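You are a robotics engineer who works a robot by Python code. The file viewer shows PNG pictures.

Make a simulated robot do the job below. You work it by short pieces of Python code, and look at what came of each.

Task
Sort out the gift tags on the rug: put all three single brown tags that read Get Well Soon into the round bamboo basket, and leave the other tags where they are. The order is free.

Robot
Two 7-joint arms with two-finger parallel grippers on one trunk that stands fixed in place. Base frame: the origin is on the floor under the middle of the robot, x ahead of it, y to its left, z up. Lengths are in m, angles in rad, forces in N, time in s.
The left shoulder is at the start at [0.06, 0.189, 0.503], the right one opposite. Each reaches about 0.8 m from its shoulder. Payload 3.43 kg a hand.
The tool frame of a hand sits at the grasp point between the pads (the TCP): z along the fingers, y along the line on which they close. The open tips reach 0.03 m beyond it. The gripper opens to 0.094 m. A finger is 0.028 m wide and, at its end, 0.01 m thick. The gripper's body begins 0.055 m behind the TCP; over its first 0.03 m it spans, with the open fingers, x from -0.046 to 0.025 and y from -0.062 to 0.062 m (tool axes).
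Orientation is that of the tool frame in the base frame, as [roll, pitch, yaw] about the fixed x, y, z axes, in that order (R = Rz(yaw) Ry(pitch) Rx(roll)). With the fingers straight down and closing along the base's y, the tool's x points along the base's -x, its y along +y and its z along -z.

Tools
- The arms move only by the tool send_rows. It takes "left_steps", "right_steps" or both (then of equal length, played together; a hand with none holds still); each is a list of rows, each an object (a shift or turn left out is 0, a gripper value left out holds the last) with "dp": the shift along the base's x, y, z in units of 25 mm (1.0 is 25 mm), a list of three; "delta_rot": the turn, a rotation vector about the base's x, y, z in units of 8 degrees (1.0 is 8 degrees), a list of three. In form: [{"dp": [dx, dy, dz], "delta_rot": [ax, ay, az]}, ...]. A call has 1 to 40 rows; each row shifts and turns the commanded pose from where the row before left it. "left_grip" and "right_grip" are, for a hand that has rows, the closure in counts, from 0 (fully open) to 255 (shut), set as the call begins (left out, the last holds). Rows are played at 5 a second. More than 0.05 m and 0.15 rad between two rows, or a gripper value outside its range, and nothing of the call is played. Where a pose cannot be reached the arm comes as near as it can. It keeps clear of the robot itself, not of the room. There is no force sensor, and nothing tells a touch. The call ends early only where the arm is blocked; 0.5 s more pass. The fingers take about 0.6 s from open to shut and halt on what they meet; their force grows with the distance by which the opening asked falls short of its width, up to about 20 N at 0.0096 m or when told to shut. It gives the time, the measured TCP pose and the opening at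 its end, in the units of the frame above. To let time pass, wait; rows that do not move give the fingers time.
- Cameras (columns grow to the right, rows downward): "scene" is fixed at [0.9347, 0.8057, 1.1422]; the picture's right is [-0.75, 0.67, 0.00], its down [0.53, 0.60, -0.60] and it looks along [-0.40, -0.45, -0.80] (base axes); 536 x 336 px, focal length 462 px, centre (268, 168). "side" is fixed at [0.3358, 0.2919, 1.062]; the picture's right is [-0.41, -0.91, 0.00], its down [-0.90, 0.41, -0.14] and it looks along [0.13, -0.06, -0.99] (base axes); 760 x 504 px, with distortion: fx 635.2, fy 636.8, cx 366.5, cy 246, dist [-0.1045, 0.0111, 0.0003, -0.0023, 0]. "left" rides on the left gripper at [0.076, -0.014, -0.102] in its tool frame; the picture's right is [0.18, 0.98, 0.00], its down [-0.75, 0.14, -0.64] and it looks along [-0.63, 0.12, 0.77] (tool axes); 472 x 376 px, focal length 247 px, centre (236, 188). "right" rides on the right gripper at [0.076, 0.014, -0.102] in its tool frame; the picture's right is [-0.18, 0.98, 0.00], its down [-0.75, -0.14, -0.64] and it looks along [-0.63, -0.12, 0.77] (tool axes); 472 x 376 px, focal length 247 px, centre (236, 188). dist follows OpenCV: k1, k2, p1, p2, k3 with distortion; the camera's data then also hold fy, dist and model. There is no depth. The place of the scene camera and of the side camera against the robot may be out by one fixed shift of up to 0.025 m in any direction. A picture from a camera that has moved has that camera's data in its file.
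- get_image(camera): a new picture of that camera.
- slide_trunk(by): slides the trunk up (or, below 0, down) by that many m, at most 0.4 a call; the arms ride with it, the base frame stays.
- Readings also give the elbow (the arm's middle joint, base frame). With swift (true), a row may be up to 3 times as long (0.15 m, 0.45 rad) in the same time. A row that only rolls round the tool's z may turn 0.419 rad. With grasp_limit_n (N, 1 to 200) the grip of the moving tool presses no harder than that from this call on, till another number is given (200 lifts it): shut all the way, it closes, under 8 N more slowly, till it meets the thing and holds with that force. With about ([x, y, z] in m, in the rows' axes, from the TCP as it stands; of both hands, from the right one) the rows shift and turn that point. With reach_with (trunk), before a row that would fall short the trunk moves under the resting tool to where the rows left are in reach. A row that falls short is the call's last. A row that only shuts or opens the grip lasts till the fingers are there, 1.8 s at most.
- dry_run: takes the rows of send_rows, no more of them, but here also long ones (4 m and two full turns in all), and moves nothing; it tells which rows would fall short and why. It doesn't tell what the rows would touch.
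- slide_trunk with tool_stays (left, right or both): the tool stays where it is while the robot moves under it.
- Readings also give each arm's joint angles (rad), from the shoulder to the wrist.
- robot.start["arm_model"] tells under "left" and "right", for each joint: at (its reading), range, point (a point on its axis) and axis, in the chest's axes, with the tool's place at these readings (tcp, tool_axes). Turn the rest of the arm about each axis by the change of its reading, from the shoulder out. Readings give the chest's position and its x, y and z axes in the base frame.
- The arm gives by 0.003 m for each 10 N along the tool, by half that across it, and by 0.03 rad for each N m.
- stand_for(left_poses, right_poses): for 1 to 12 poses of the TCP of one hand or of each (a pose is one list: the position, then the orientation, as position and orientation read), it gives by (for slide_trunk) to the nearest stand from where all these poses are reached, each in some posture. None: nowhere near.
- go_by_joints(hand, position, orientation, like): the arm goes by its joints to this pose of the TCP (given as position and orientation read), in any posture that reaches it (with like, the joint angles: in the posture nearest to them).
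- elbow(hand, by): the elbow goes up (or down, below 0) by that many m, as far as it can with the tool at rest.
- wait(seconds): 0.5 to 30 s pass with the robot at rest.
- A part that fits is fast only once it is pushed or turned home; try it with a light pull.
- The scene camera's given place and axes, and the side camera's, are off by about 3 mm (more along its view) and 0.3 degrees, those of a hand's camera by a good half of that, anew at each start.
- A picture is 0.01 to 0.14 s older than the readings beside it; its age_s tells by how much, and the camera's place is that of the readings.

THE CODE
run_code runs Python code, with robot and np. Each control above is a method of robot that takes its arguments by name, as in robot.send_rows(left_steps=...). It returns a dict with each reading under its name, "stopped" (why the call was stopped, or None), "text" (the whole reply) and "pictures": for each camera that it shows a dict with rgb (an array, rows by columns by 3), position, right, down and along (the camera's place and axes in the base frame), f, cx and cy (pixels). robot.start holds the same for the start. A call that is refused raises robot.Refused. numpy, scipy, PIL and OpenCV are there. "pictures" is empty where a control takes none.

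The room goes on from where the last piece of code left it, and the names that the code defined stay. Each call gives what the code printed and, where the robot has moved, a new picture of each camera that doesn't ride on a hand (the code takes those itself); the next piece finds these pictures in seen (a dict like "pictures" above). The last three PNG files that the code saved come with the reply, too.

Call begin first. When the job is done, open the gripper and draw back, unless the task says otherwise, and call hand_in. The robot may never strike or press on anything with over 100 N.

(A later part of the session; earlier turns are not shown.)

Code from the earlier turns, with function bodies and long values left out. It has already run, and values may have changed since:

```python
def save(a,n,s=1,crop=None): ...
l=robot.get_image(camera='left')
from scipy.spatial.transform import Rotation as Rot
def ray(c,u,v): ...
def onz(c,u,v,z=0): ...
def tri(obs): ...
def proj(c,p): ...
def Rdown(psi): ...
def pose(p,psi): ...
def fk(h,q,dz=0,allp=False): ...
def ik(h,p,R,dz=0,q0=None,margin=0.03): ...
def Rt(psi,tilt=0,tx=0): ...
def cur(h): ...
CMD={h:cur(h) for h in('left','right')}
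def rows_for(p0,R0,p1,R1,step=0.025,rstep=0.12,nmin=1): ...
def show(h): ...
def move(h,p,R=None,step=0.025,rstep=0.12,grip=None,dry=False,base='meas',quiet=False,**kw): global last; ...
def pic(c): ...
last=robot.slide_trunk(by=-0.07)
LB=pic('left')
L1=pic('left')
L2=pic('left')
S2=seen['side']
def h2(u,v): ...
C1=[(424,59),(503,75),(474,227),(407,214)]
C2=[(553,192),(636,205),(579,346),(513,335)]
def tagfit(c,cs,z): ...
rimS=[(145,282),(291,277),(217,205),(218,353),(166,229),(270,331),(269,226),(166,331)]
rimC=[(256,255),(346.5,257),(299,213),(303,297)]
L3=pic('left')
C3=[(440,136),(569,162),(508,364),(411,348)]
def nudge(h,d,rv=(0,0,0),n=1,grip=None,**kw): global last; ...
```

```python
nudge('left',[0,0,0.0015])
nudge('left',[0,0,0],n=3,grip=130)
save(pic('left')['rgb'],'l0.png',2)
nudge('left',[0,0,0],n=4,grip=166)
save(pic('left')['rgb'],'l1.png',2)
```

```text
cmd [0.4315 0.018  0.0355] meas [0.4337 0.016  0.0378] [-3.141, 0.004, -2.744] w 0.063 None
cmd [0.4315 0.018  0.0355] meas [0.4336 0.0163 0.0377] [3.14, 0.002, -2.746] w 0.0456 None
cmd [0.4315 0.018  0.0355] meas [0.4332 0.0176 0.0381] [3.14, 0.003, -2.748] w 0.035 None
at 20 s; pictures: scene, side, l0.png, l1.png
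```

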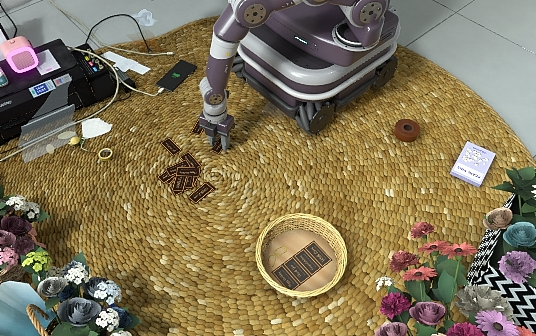

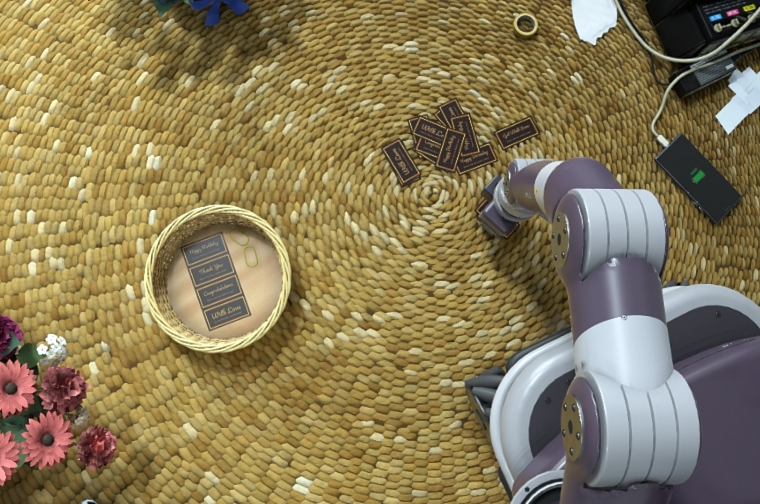

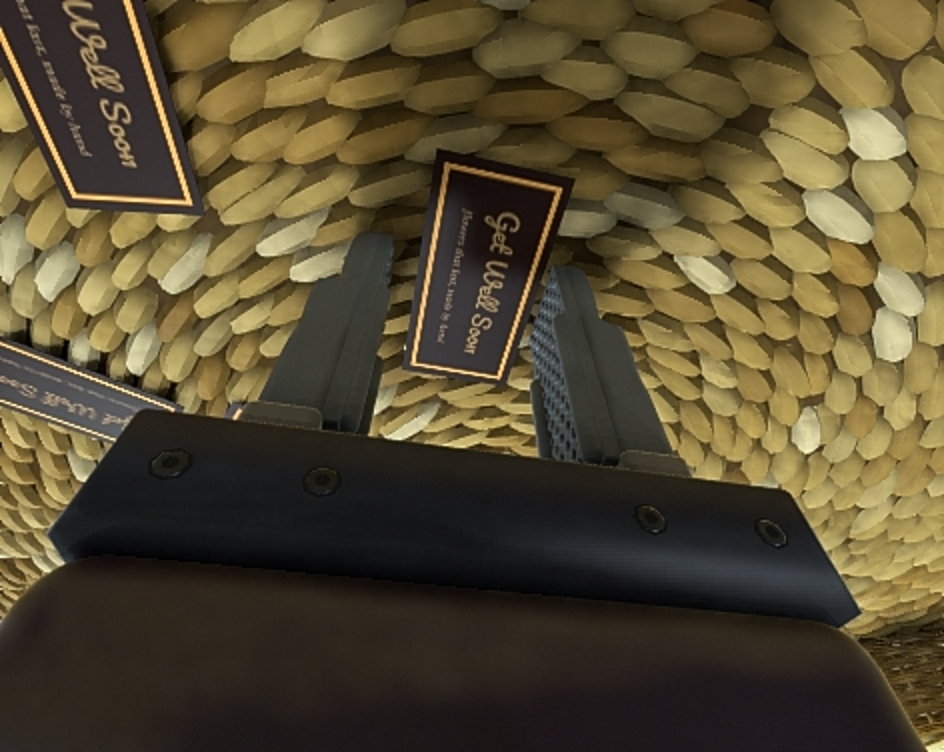

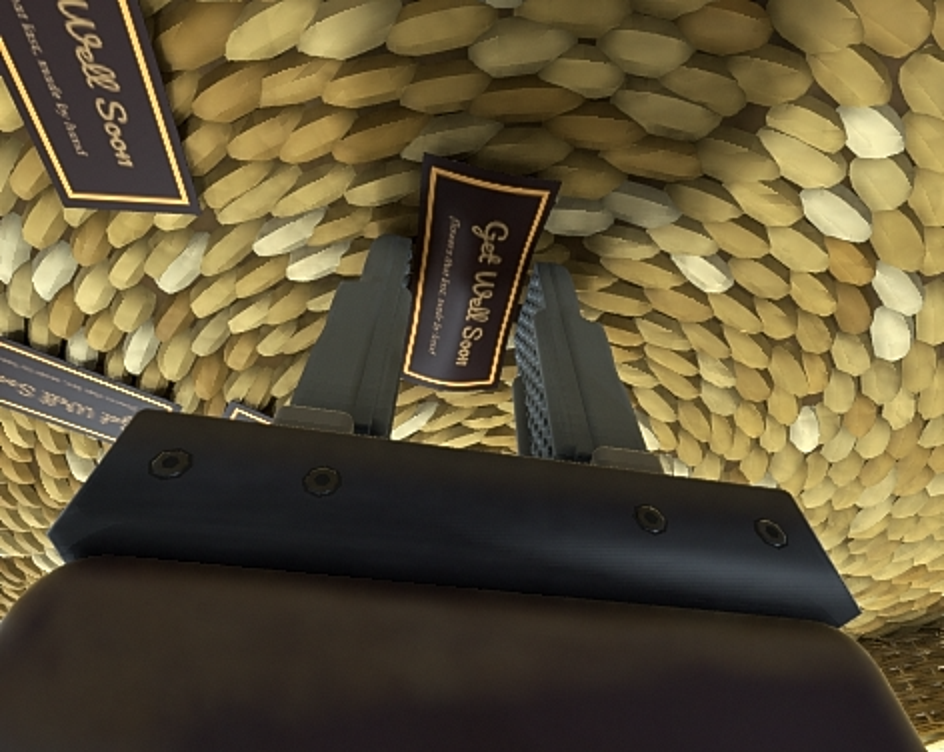

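```python
nudge('left',[0,0,0.012],n=4)
save(pic('left')['rgb'],'l0.png',2)
nudge('left',[0,0,0.03],n=4)
save(pic('left')['rgb'],'l1.png',2)
```

```text
cmd [0.4315 0.018  0.0475] meas [0.4331 0.0165 0.0468] [-3.134, 0.006, -2.747] w 0.0337 None
cmd [0.4315 0.018  0.0775] meas [0.4327 0.0154 0.0772] [-3.135, 0.001, -2.747] w 0.0337 None
at 23 s; pictures: scene, side, l0.png, l1.png
```

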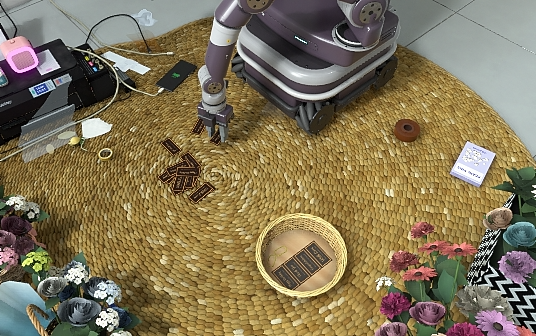

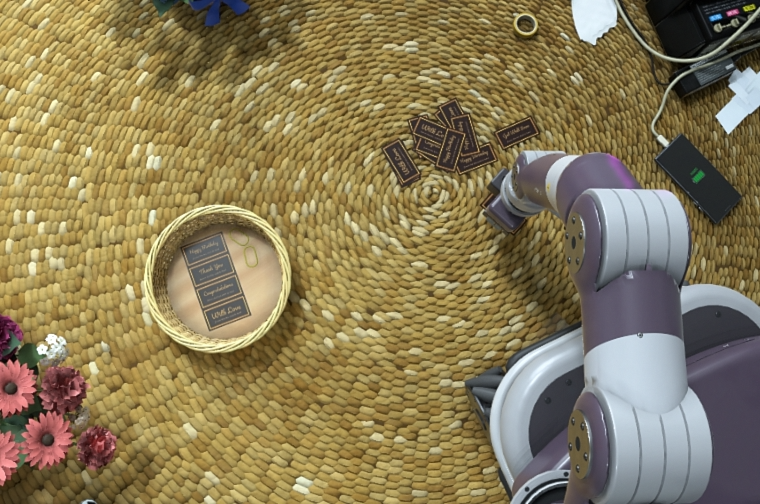

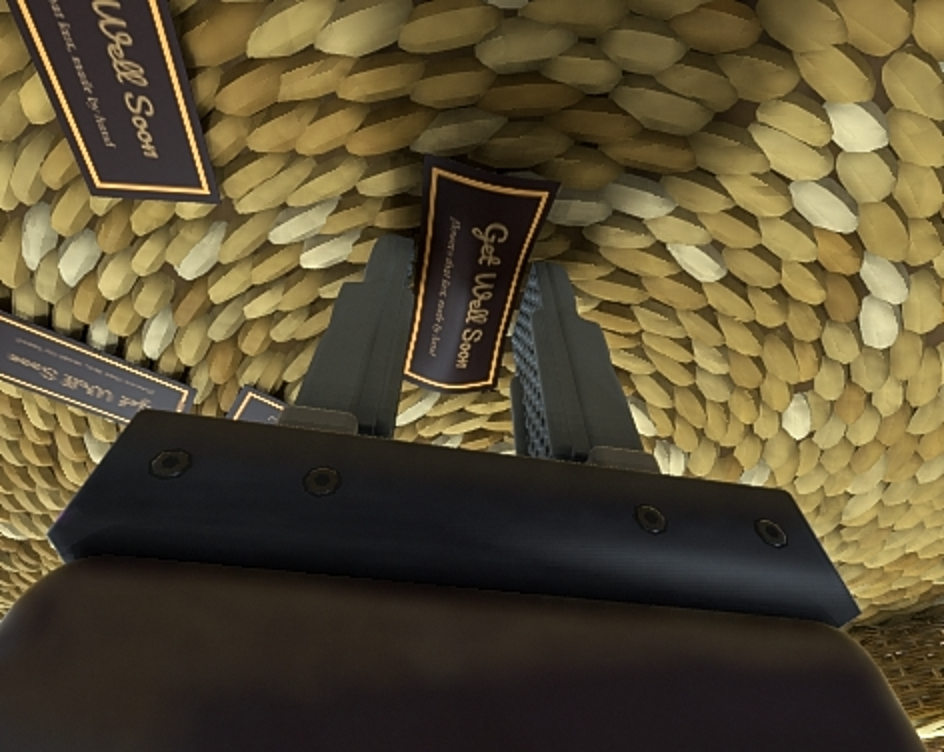

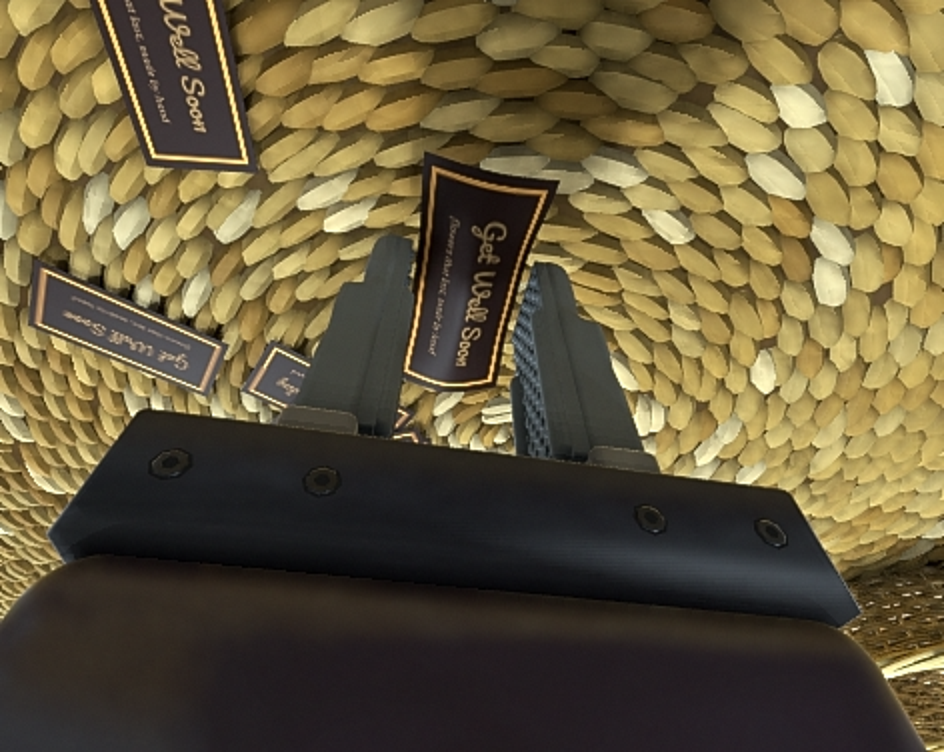

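```python
L0=l['pictures']['left']
for s,a,b in [((209,330.5),(706,116),(743,152)),((250,315),(621,105),(644,127)),((221.5,232),(556,273),(565,311))]:
    print(tri([(S2,*s),(L0,*h2(*a)),(LB,*h2(*b))]), tri([(L0,*h2(*a)),(LB,*h2(*b))]))
for u,v in [(167,285),(277,280),(225,224),(222,339)]: print(onz(S2,u,v,0.015))
move('left',[0.43,0.06,0.16],Rdown(23),base='cmd',step=0.012)
move('left',[0.505,0.43,0.16],Rdown(5),base='cmd',dry=True)
move('left',[0.505,0.43,0.16],Rdown(5),base='cmd',step=0.015)
L4=pic('left');save(L4['rgb'],'l1.png',2)
```

```text
(array([0.4522, 0.5236, 0.009 ]), [0.0015, 0.0046, 0.0031]) (array([0.4417, 0.4902, 0.0737]), [0.0021, 0.0021])
(array([0.4508, 0.4508, 0.015 ]), [0.0025, 0.0016, 0.001]) (array([0.4531, 0.4527, 0.0081]), [0.0003, 0.0003])
(array([0.5943, 0.4408, 0.0208]), [0.0003, 0.0011, 0.0009]) (array([ 0.6062,  0.4475, -0.0012]), [0.0001, 0.0001])
[0.5508 0.5592 0.015 ]
[0.483  0.3879 0.015 ]
[0.6056 0.4309 0.015 ]
[0.4311 0.5089 0.015 ]
left t 25.0 pos [0.4321 0.0584 0.1592] ori [-3.132, 0.007, -2.745] w 0.0337 q [-0.337, 0.642, 0.518, 1.581, 0.007, 0.387, 0.728] stopped None
every row is in reach
left t 30.5 pos [0.5051 0.4276 0.1611] ori [-3.135, 0.008, -3.057] w 0.0337 q [0.496, 0.986, 0.293, 1.11, 0.014, 0.749, -0.422] stopped None
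at 31 s; pictures: scene, side, l1.png
```

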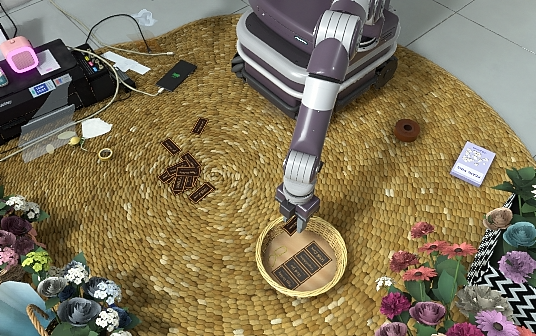

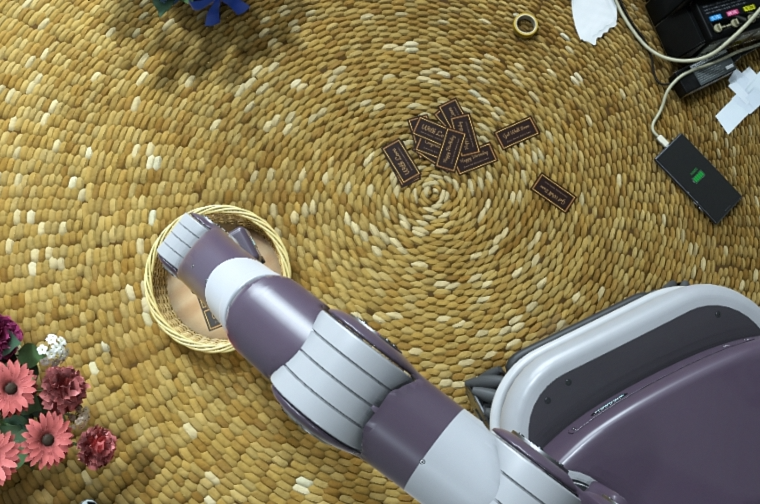

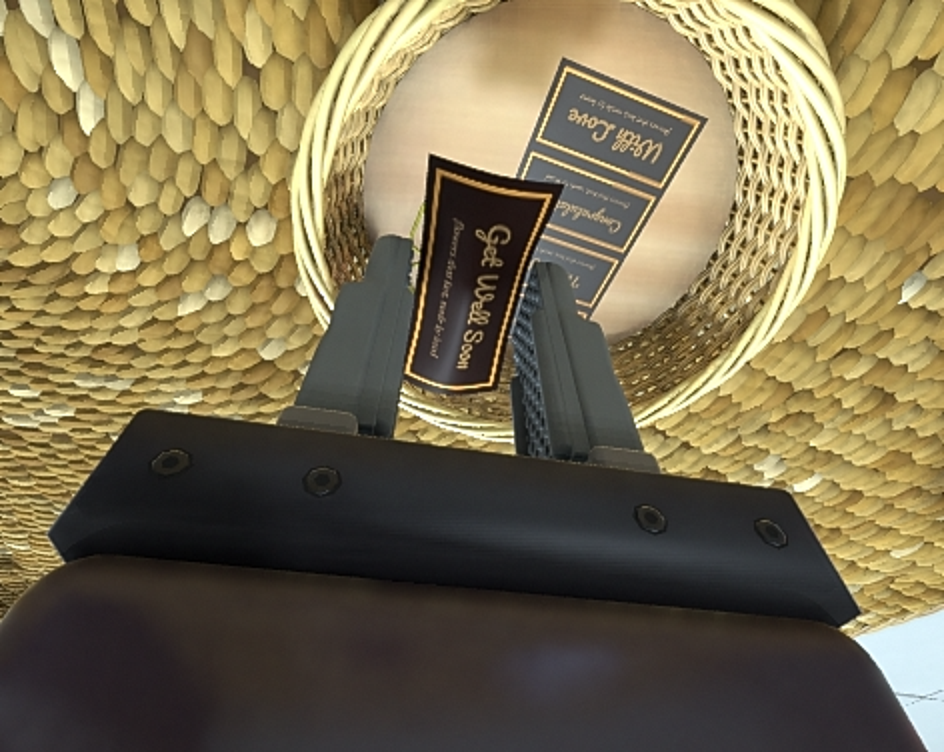

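```python
print(tri([(L0,*h2(706,116)),(LB,*h2(743,152)),(L4,*h2(709,118))]))
print(tri([(L0,*h2(621,105)),(LB,*h2(644,127)),(L4,*h2(562,57))]))
print(tri([(S2,209,330.5),(L4,*h2(709,118))]),tri([(S2,250,315),(L4,*h2(562,57))]))
for u,v in [(365,200),(400,80),(500,5),(620,5),(715,90),(738,180),(700,270),(620,342)]: print(onz(L4,*h2(u,v),0.014))
move('left',[0.49,0.43,0.075],Rdown(-10),base='cmd',dry=True)
move('left',[0.49,0.43,0.075],Rdown(-10),base='cmd',step=0.01)
L5=pic('left');save(L5['rgb'],'l1.png',2)
```

```text
(array([0.4524, 0.5212, 0.0162]), [0.0059, 0.0014, 0.0047])
(array([0.4528, 0.4524, 0.0093]), [0.0004, 0.0001, 0.0003])
(array([0.4537, 0.522 , 0.0215]), [0.0018, 0.0018]) (array([ 0.4584,  0.4653, -0.0701]), [0.0013, 0.0013])
[0.5368 0.3782 0.014 ]
[0.4793 0.3861 0.014 ]
[0.4422 0.4206 0.014 ]
[0.4292 0.4675 0.014 ]
[0.4455 0.5218 0.014 ]
[0.4769 0.5551 0.014 ]
[0.5257 0.5643 0.014 ]
[0.5833 0.5438 0.014 ]
every row is in reach
left t 32.8 pos [0.4918 0.4265 0.0723] ori [-3.136, 0.005, 2.963] w 0.0337 q [0.506, 1.169, 0.332, 1.023, 0.014, 0.614, -0.696] stopped None
at 33 s; pictures: scene, side, l1.png
```

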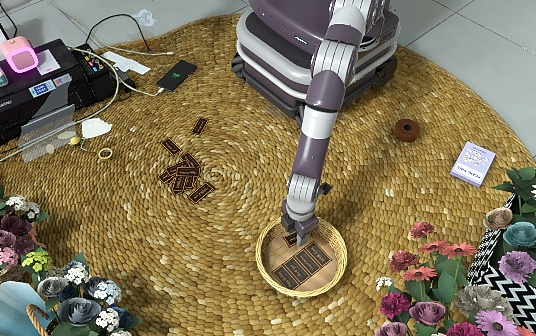

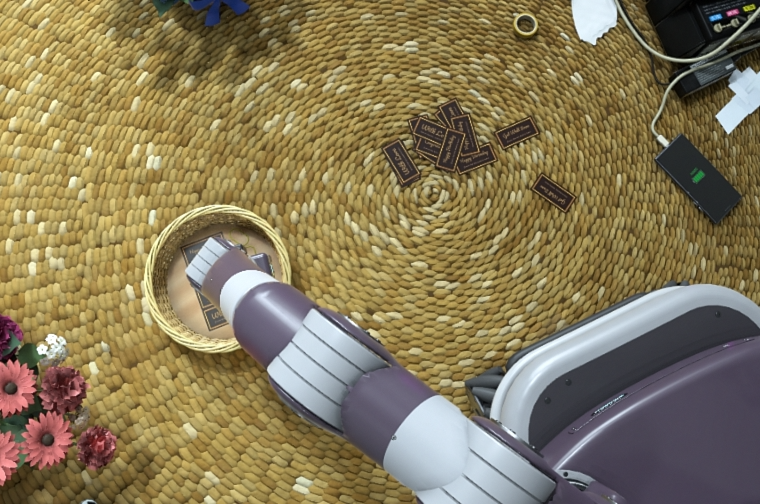

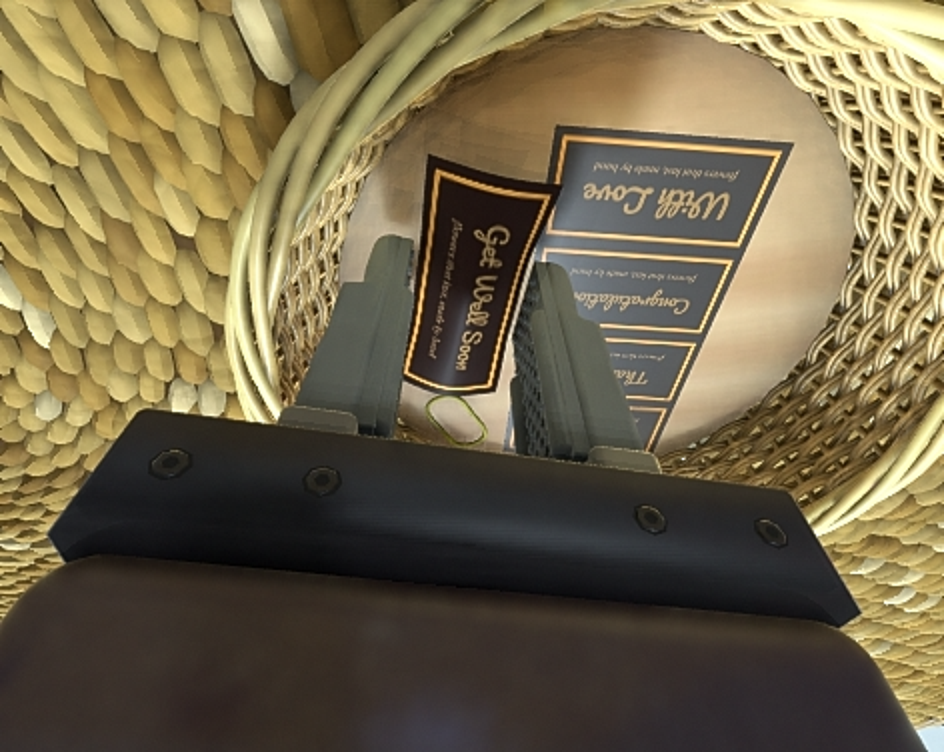

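```python
print(tri([(S2,209,330.5),(L4,*h2(709,118)),(L5,*h2(795,142))]),tri([(L4,*h2(709,118)),(L5,*h2(795,142))]),tri([(L4,*h2(562,57)),(L5,*h2(556,125))]))
nudge('left',[0,0,-0.018],n=4)
for i in range(3): nudge('left',[0,0,-0.002])
save(pic('left')['rgb'],'l0.png',2)
```

```text
(array([0.4537, 0.5219, 0.0215]), [0.0018, 0.0017, 0.0001]) (array([0.4559, 0.5259, 0.0143]), [0.0004, 0.0004]) (array([0.4525, 0.4528, 0.0099]), [0.0004, 0.0004])
cmd [0.49  0.43  0.057] meas [0.4905 0.429  0.057 ] [-3.139, 0.007, 2.965] w 0.0337 None
cmd [0.49  0.43  0.055] meas [0.4912 0.4262 0.0546] [-3.139, 0.007, 2.964] w 0.0337 None
cmd [0.49  0.43  0.053] meas [0.4901 0.4266 0.0523] [-3.138, 0.005, 2.964] w 0.0337 None
cmd [0.49  0.43  0.051] meas [0.4908 0.4262 0.0499] [-3.139, 0.005, 2.965] w 0.0337 None
at 36 s; pictures: scene, side, l0.png
```

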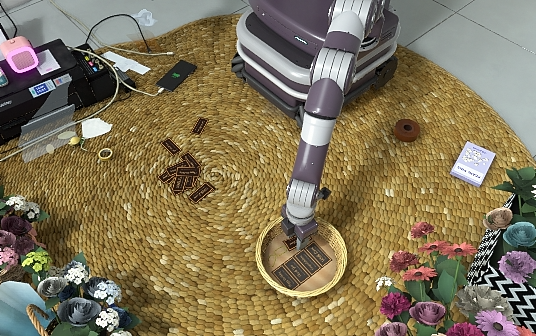

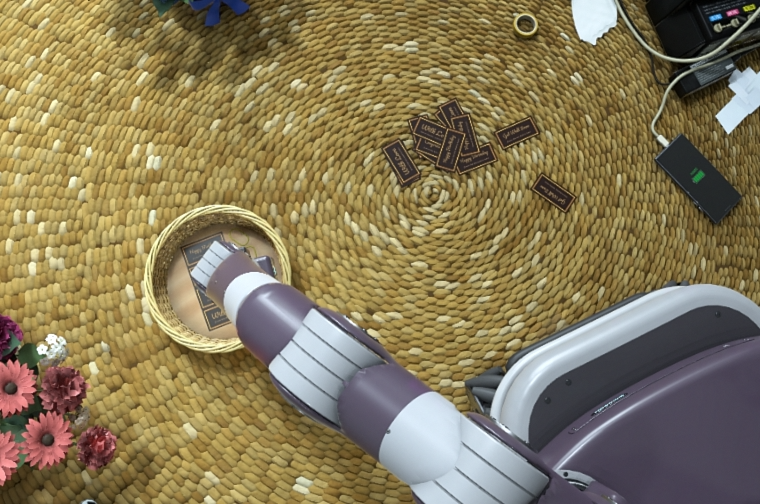

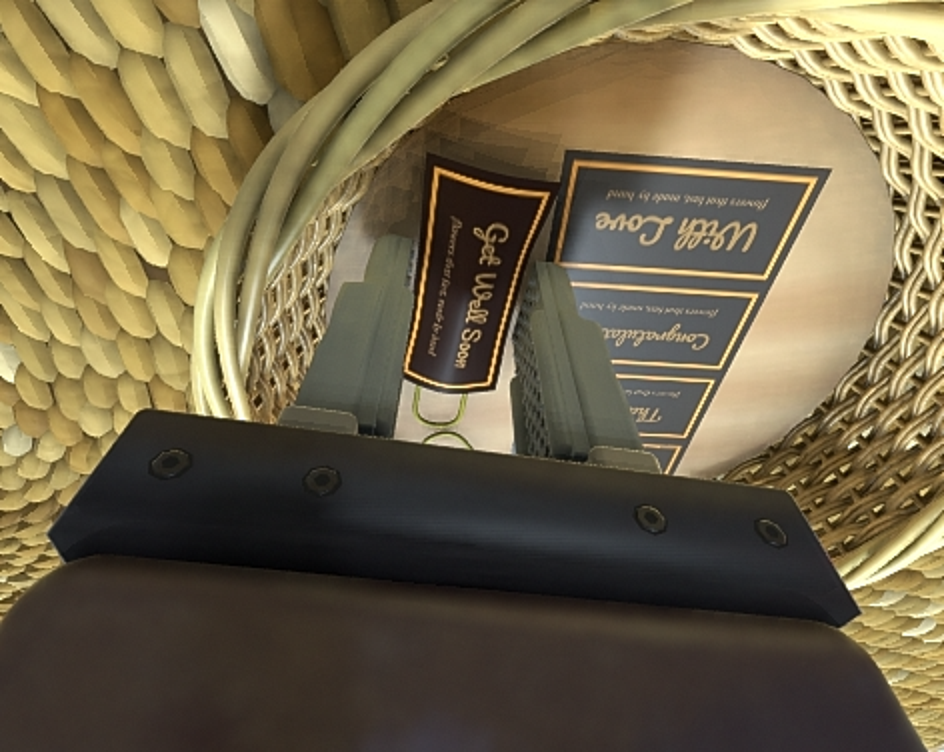

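```python
nudge('left',[0,0,-0.003])
nudge('left',[0,0,0],n=4,grip=128)
save(pic('left')['rgb'],'l0.png',2)
nudge('left',[0,0,0.11],n=9)
save(pic('left')['rgb'],'l1.png',2)
```

```text
cmd [0.49  0.43  0.048] meas [0.4901 0.4265 0.0472] [-3.136, 0.007, 2.965] w 0.0337 None
cmd [0.49  0.43  0.048] meas [0.4893 0.4258 0.0482] [-3.136, 0.007, 2.965] w 0.0469 None
cmd [0.49  0.43  0.158] meas [0.4917 0.4244 0.1573] [-3.138, 0.007, 2.965] w 0.0469 None
at 40 s; pictures: scene, side, l0.png, l1.png
```

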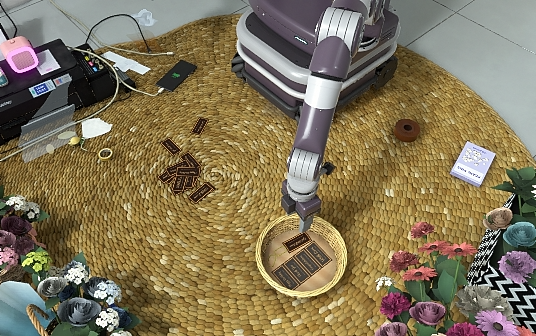

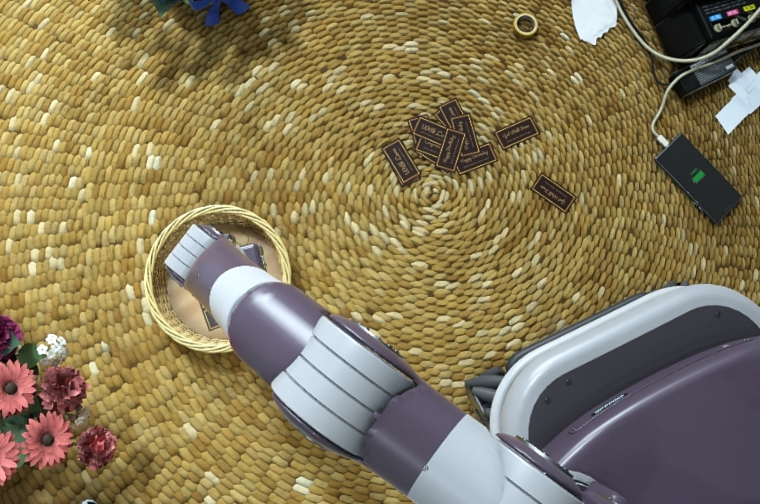

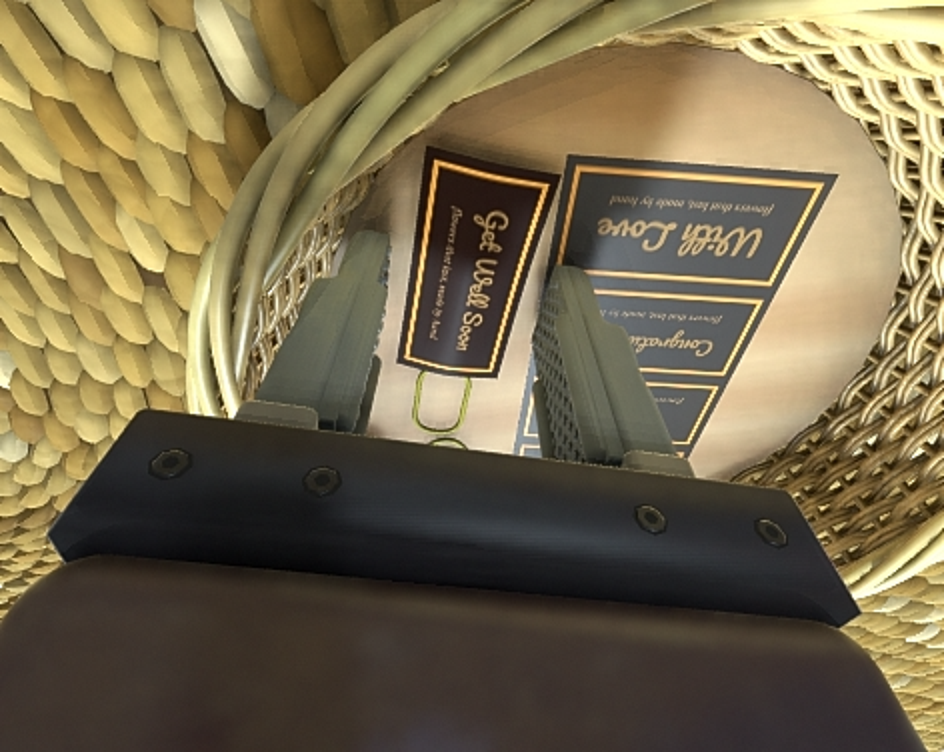

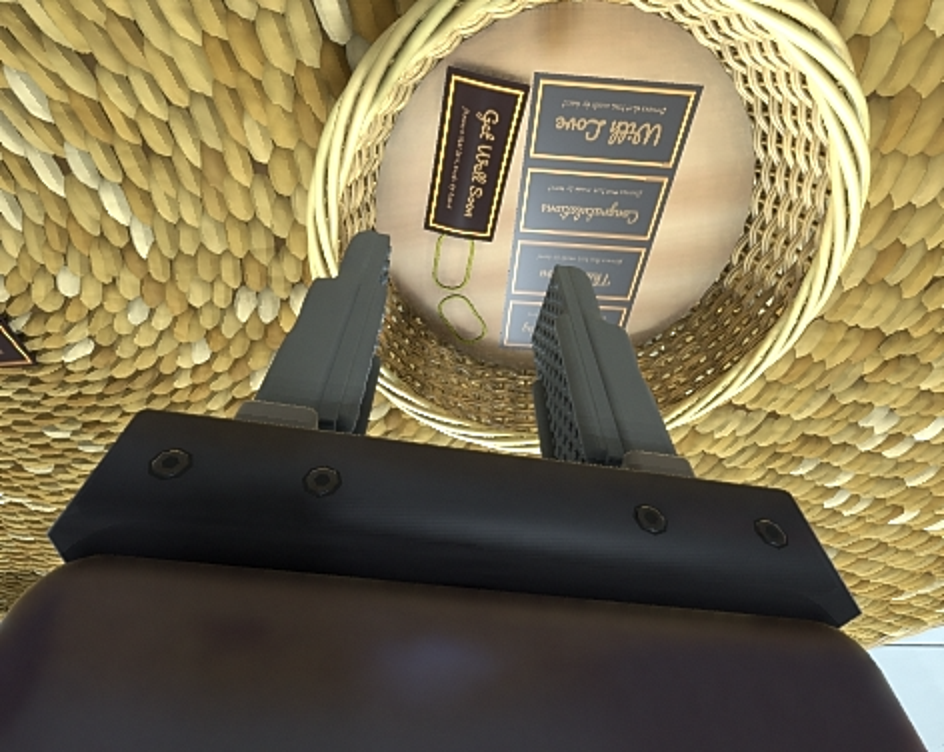

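```python
move('left',[0.43,-0.091,0.15],Rdown(29.7),base='cmd',grip=90)
move('left',[0.43,-0.091,0.052],Rdown(29.7),base='cmd',step=0.015)
L6=pic('left');save(L6['rgb'],'l1.png',2)
```

```text
left t 44.4 pos [ 0.4314 -0.0944  0.149 ] ori [3.137, 0.008, -2.625] w 0.061 q [-0.654, 0.871, 0.408, 1.251, -0.012, 0.611, 1.18] stopped None
left t 46.1 pos [ 0.431  -0.0934  0.0507] ori [3.141, 0.005, -2.625] w 0.061 q [-0.654, 1.136, 0.417, 1.082, -0.009, 0.499, 1.176] stopped None
at 46 s; pictures: scene, side, l1.png
```

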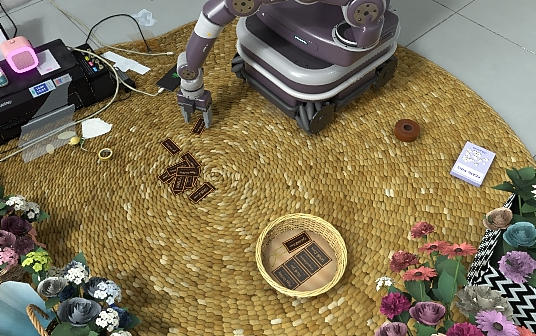

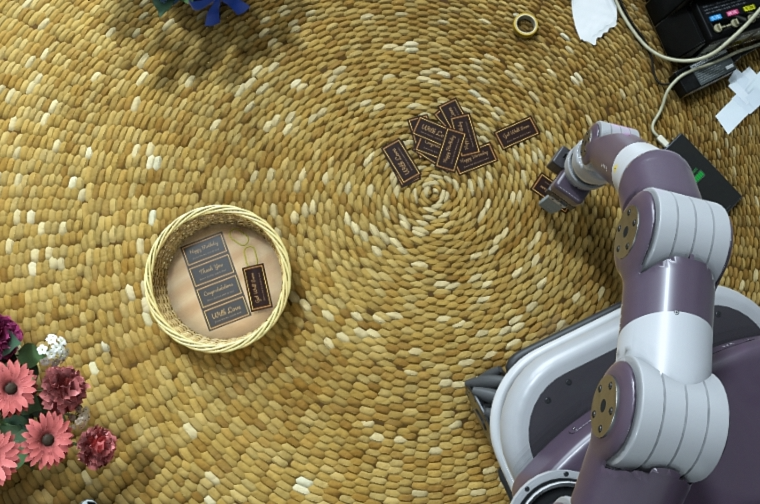

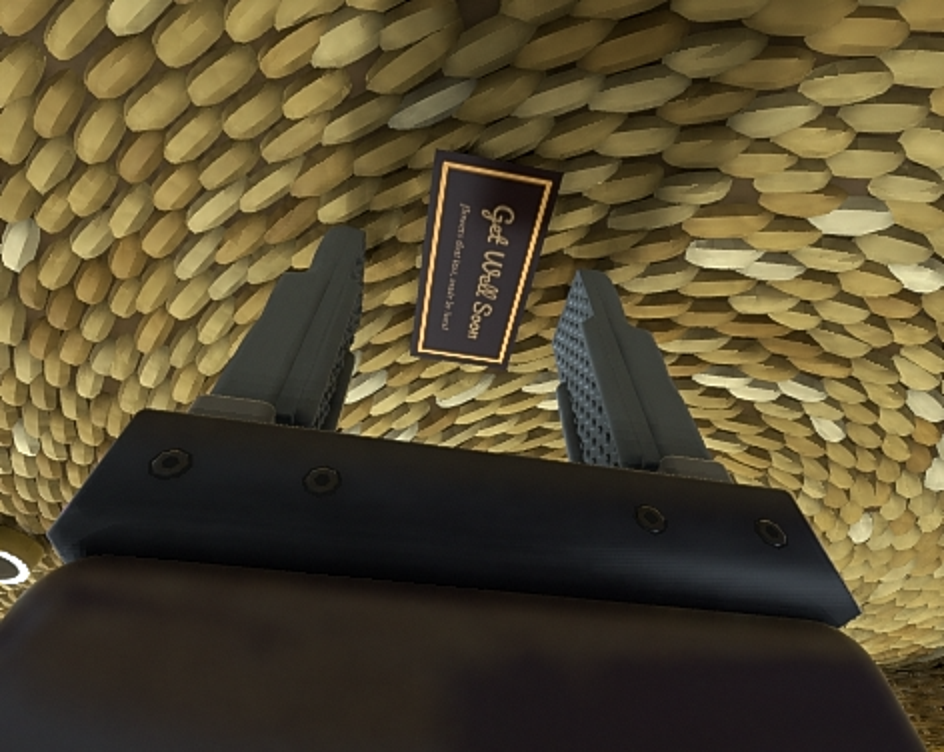

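```python
tagfit(L6,[(436,149),(563,173),(505,371),(411,355)],0.008)
nudge('left',[0.0,0.002,-0.008],n=3)
for i in range(4): nudge('left',[0,0,-0.002])
save(pic('left')['rgb'],'l0.png',2)
```

```text
0.008 [ 0.4325 -0.0913  0.008 ] [0.0365 0.0746 0.0361 0.0733] 29.8
cmd [ 0.43  -0.089  0.044] meas [ 0.4306 -0.0926  0.0421] [-3.14, 0.005, -2.628] w 0.061 None
cmd [ 0.43  -0.089  0.042] meas [ 0.4311 -0.0909  0.0415] [-3.14, 0.005, -2.628] w 0.061 None
cmd [ 0.43  -0.089  0.04 ] meas [ 0.431  -0.0907  0.0375] [-3.14, 0.005, -2.628] w 0.061 None
cmd [ 0.43  -0.089  0.038] meas [ 0.4311 -0.0908  0.0375] [-3.139, 0.007, -2.628] w 0.061 None
cmd [ 0.43  -0.089  0.036] meas [ 0.4312 -0.0909  0.0374] [3.14, 0.006, -2.626] w 0.0607 None
at 49 s; pictures: scene, side, l0.png
```

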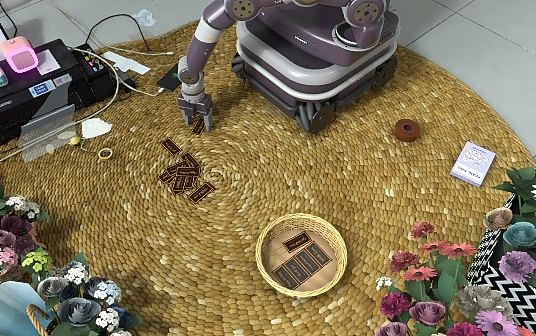

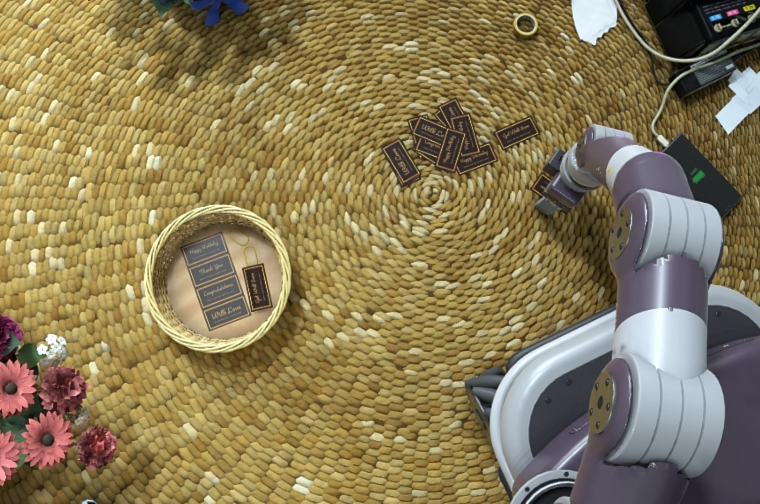

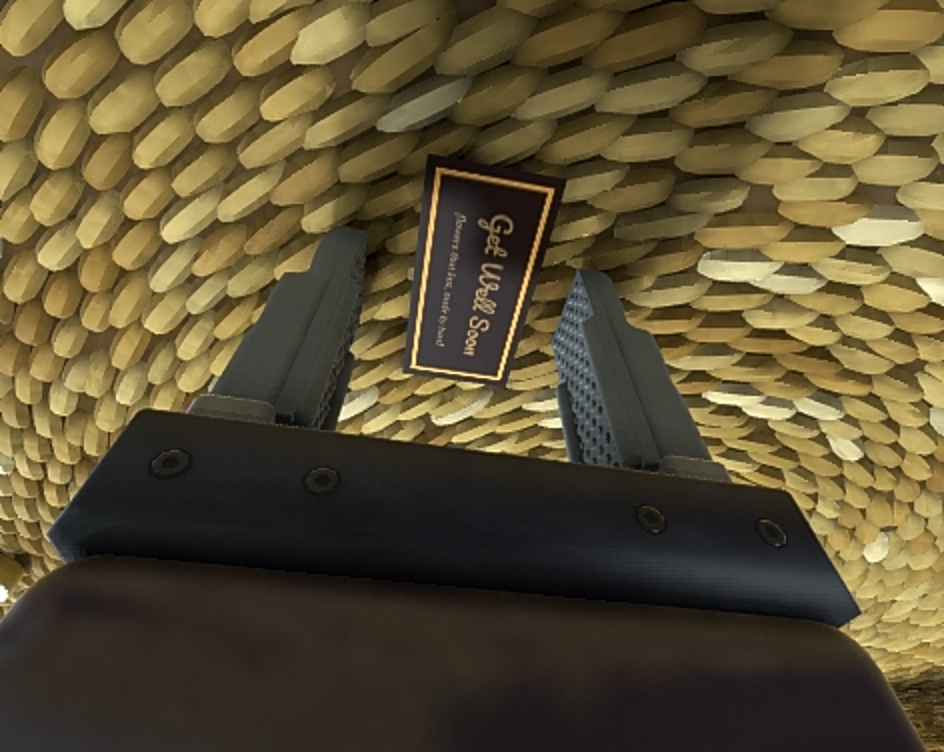

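```python
nudge('left',[0,0,0],n=3,grip=130)
nudge('left',[0,0,0],n=4,grip=165)
save(pic('left')['rgb'],'l0.png',2)
nudge('left',[0,0,0.012],n=4)
nudge('left',[0,0,0.02],n=3)
save(pic('left')['rgb'],'l1.png',2)
```

```text
cmd [ 0.43  -0.089  0.036] meas [ 0.4321 -0.0924  0.0379] [-3.142, 0.003, -2.628] w 0.0457 None
cmd [ 0.43  -0.089  0.036] meas [ 0.4318 -0.0919  0.0379] [-3.142, 0.003, -2.628] w 0.0369 None
cmd [ 0.43  -0.089  0.048] meas [ 0.4314 -0.0914  0.0475] [-3.142, 0.003, -2.628] w 0.0364 None
cmd [ 0.43  -0.089  0.068] meas [ 0.43   -0.0915  0.0671] [3.14, 0.003, -2.628] w 0.0364 None
at 53 s; pictures: scene, side, l0.png, l1.png
```

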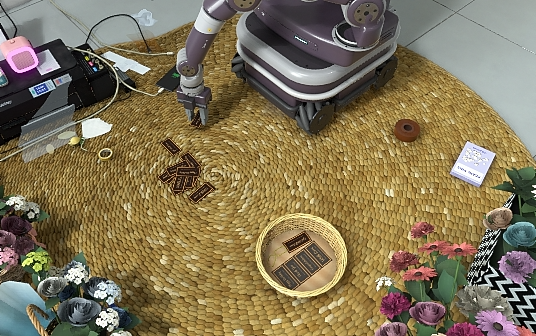

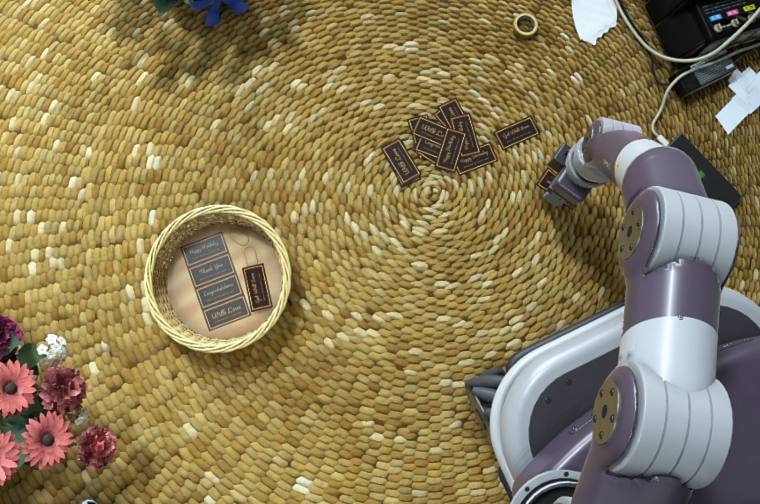

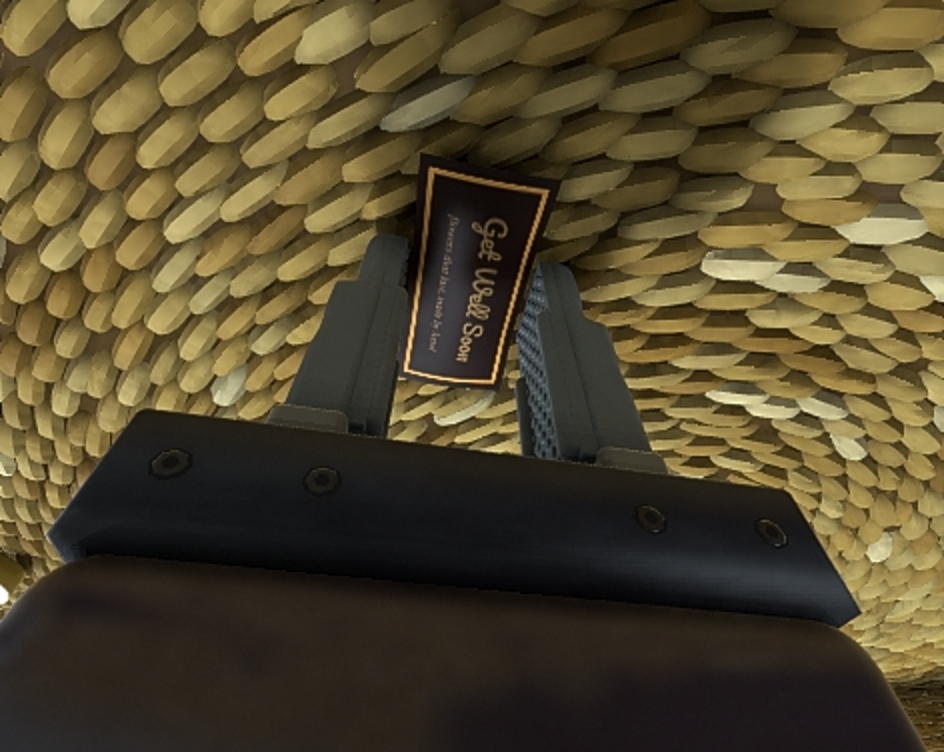

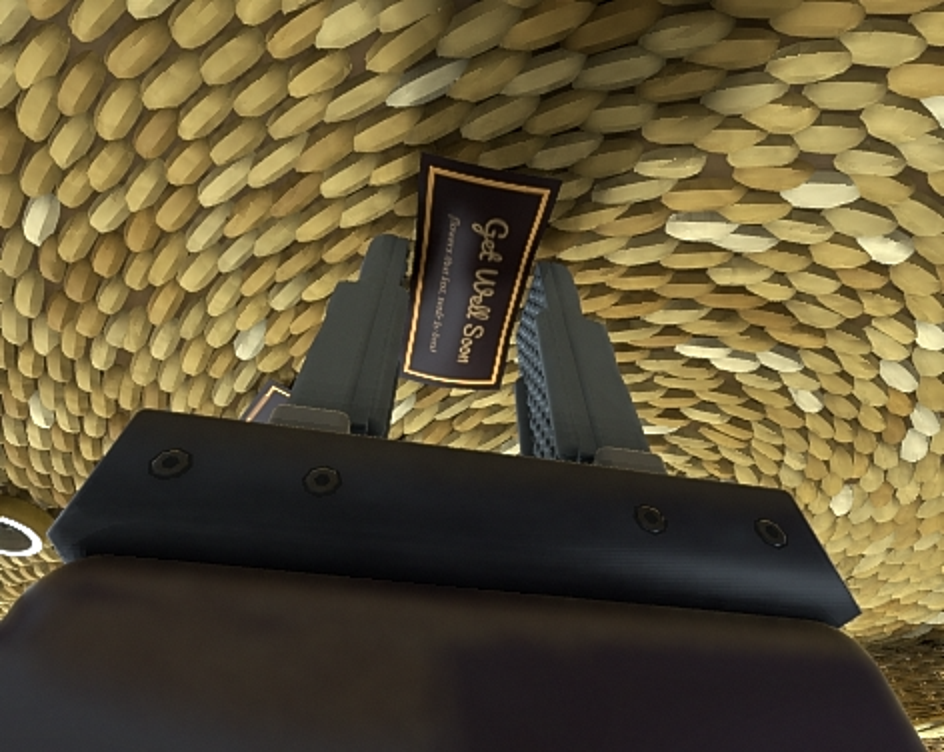

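```python
move('left',[0.43,-0.06,0.15],Rdown(29.7),base='cmd',step=0.012)
move('left',[0.49,0.47,0.15],Rdown(-5),base='cmd',dry=True,step=0.015)
move('left',[0.49,0.47,0.15],Rdown(-5),base='cmd',step=0.015)
save(pic('left')['rgb'],'l1.png',2)
move('left',[0.495,0.50,0.05],Rdown(-5),base='cmd',dry=True,step=0.015)
```

```text
left t 55.2 pos [ 0.4325 -0.0624  0.148 ] ori [-3.142, 0.003, -2.628] w 0.0364 q [-0.595, 0.806, 0.459, 1.326, -0.005, 0.546, 1.114] stopped None
every row is in reach
left t 62.9 pos [0.4921 0.4662 0.1491] ori [-3.139, 0.006, 3.057] w 0.0358 q [0.574, 1.038, 0.298, 1.037, 0.01, 0.763, -0.667] stopped None
every row is in reach
at 63 s; pictures: scene, side, l1.png
```

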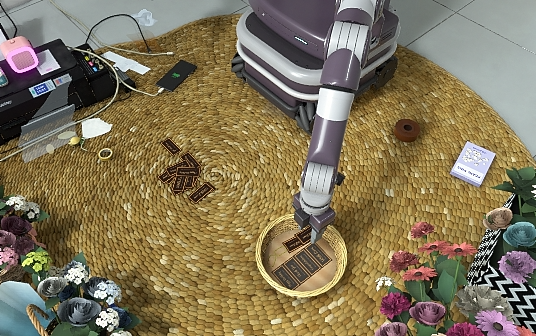

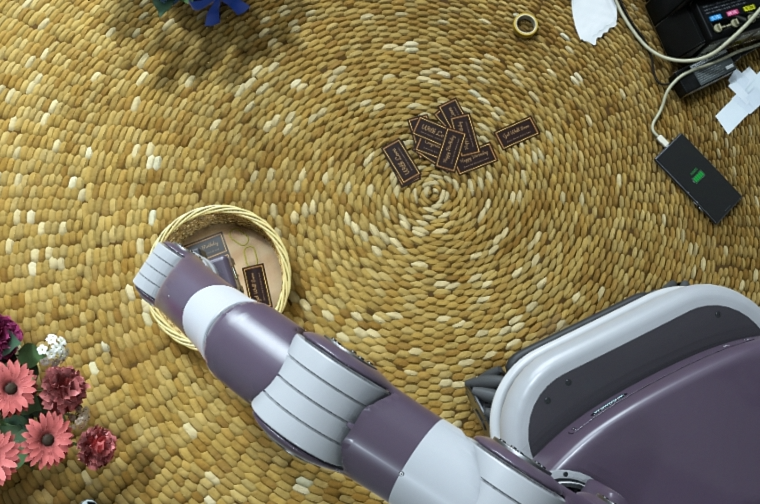

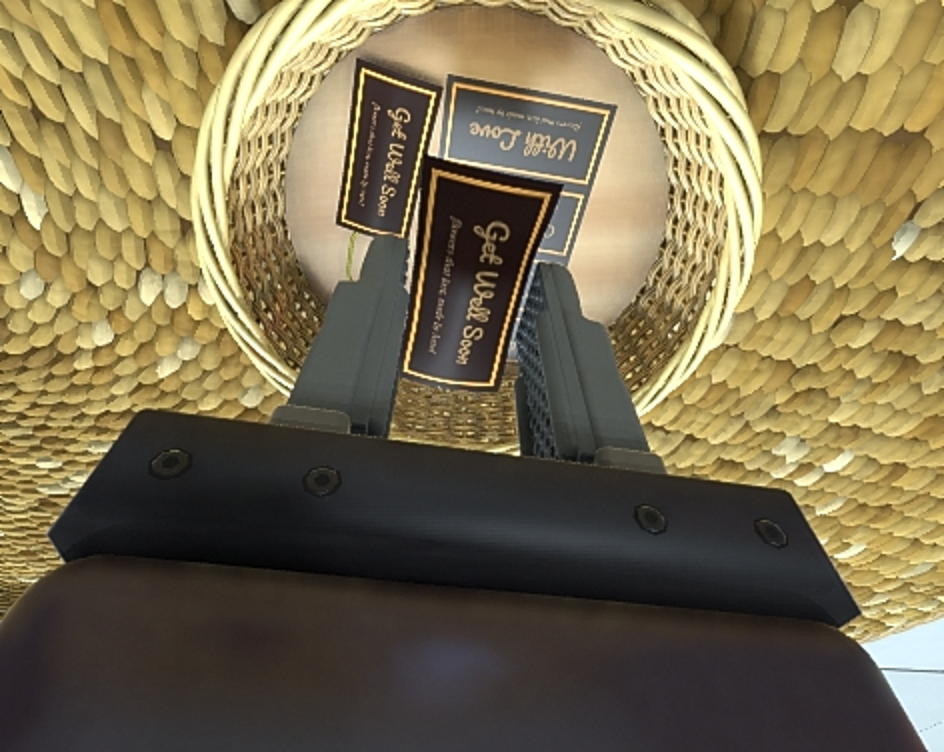

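```python
move('left',[0.50,0.51,0.06],Rdown(-5),base='cmd',step=0.01)
nudge('left',[0,0,-0.011],n=3)
save(pic('left')['rgb'],'l0.png',2)
nudge('left',[0,0,0],n=4,grip=128)
move('left',[0.495,0.50,0.15],Rdown(-5),base='cmd',step=0.012)
save(pic('left')['rgb'],'l1.png',2)
```

```text
left t 65.3 pos [0.501  0.5041 0.0582] ori [-3.139, 0.006, 3.057] w 0.0358 q [0.625, 1.464, 0.152, 0.674, 0.01, 0.848, -0.716] stopped None
cmd [0.5   0.51  0.049] meas [0.5018 0.5059 0.0474] [-3.141, 0.006, 3.057] w 0.0358 None
cmd [0.5   0.51  0.049] meas [0.5013 0.5059 0.0472] [-3.139, 0.006, 3.057] w 0.0471 None
left t 70.5 pos [0.4974 0.4973 0.1477] ori [-3.141, 0.006, 3.057] w 0.0471 q [0.618, 1.138, 0.236, 0.915, 0.009, 0.848, -0.709] stopped None
at 70 s; pictures: scene, side, l0.png, l1.png
```

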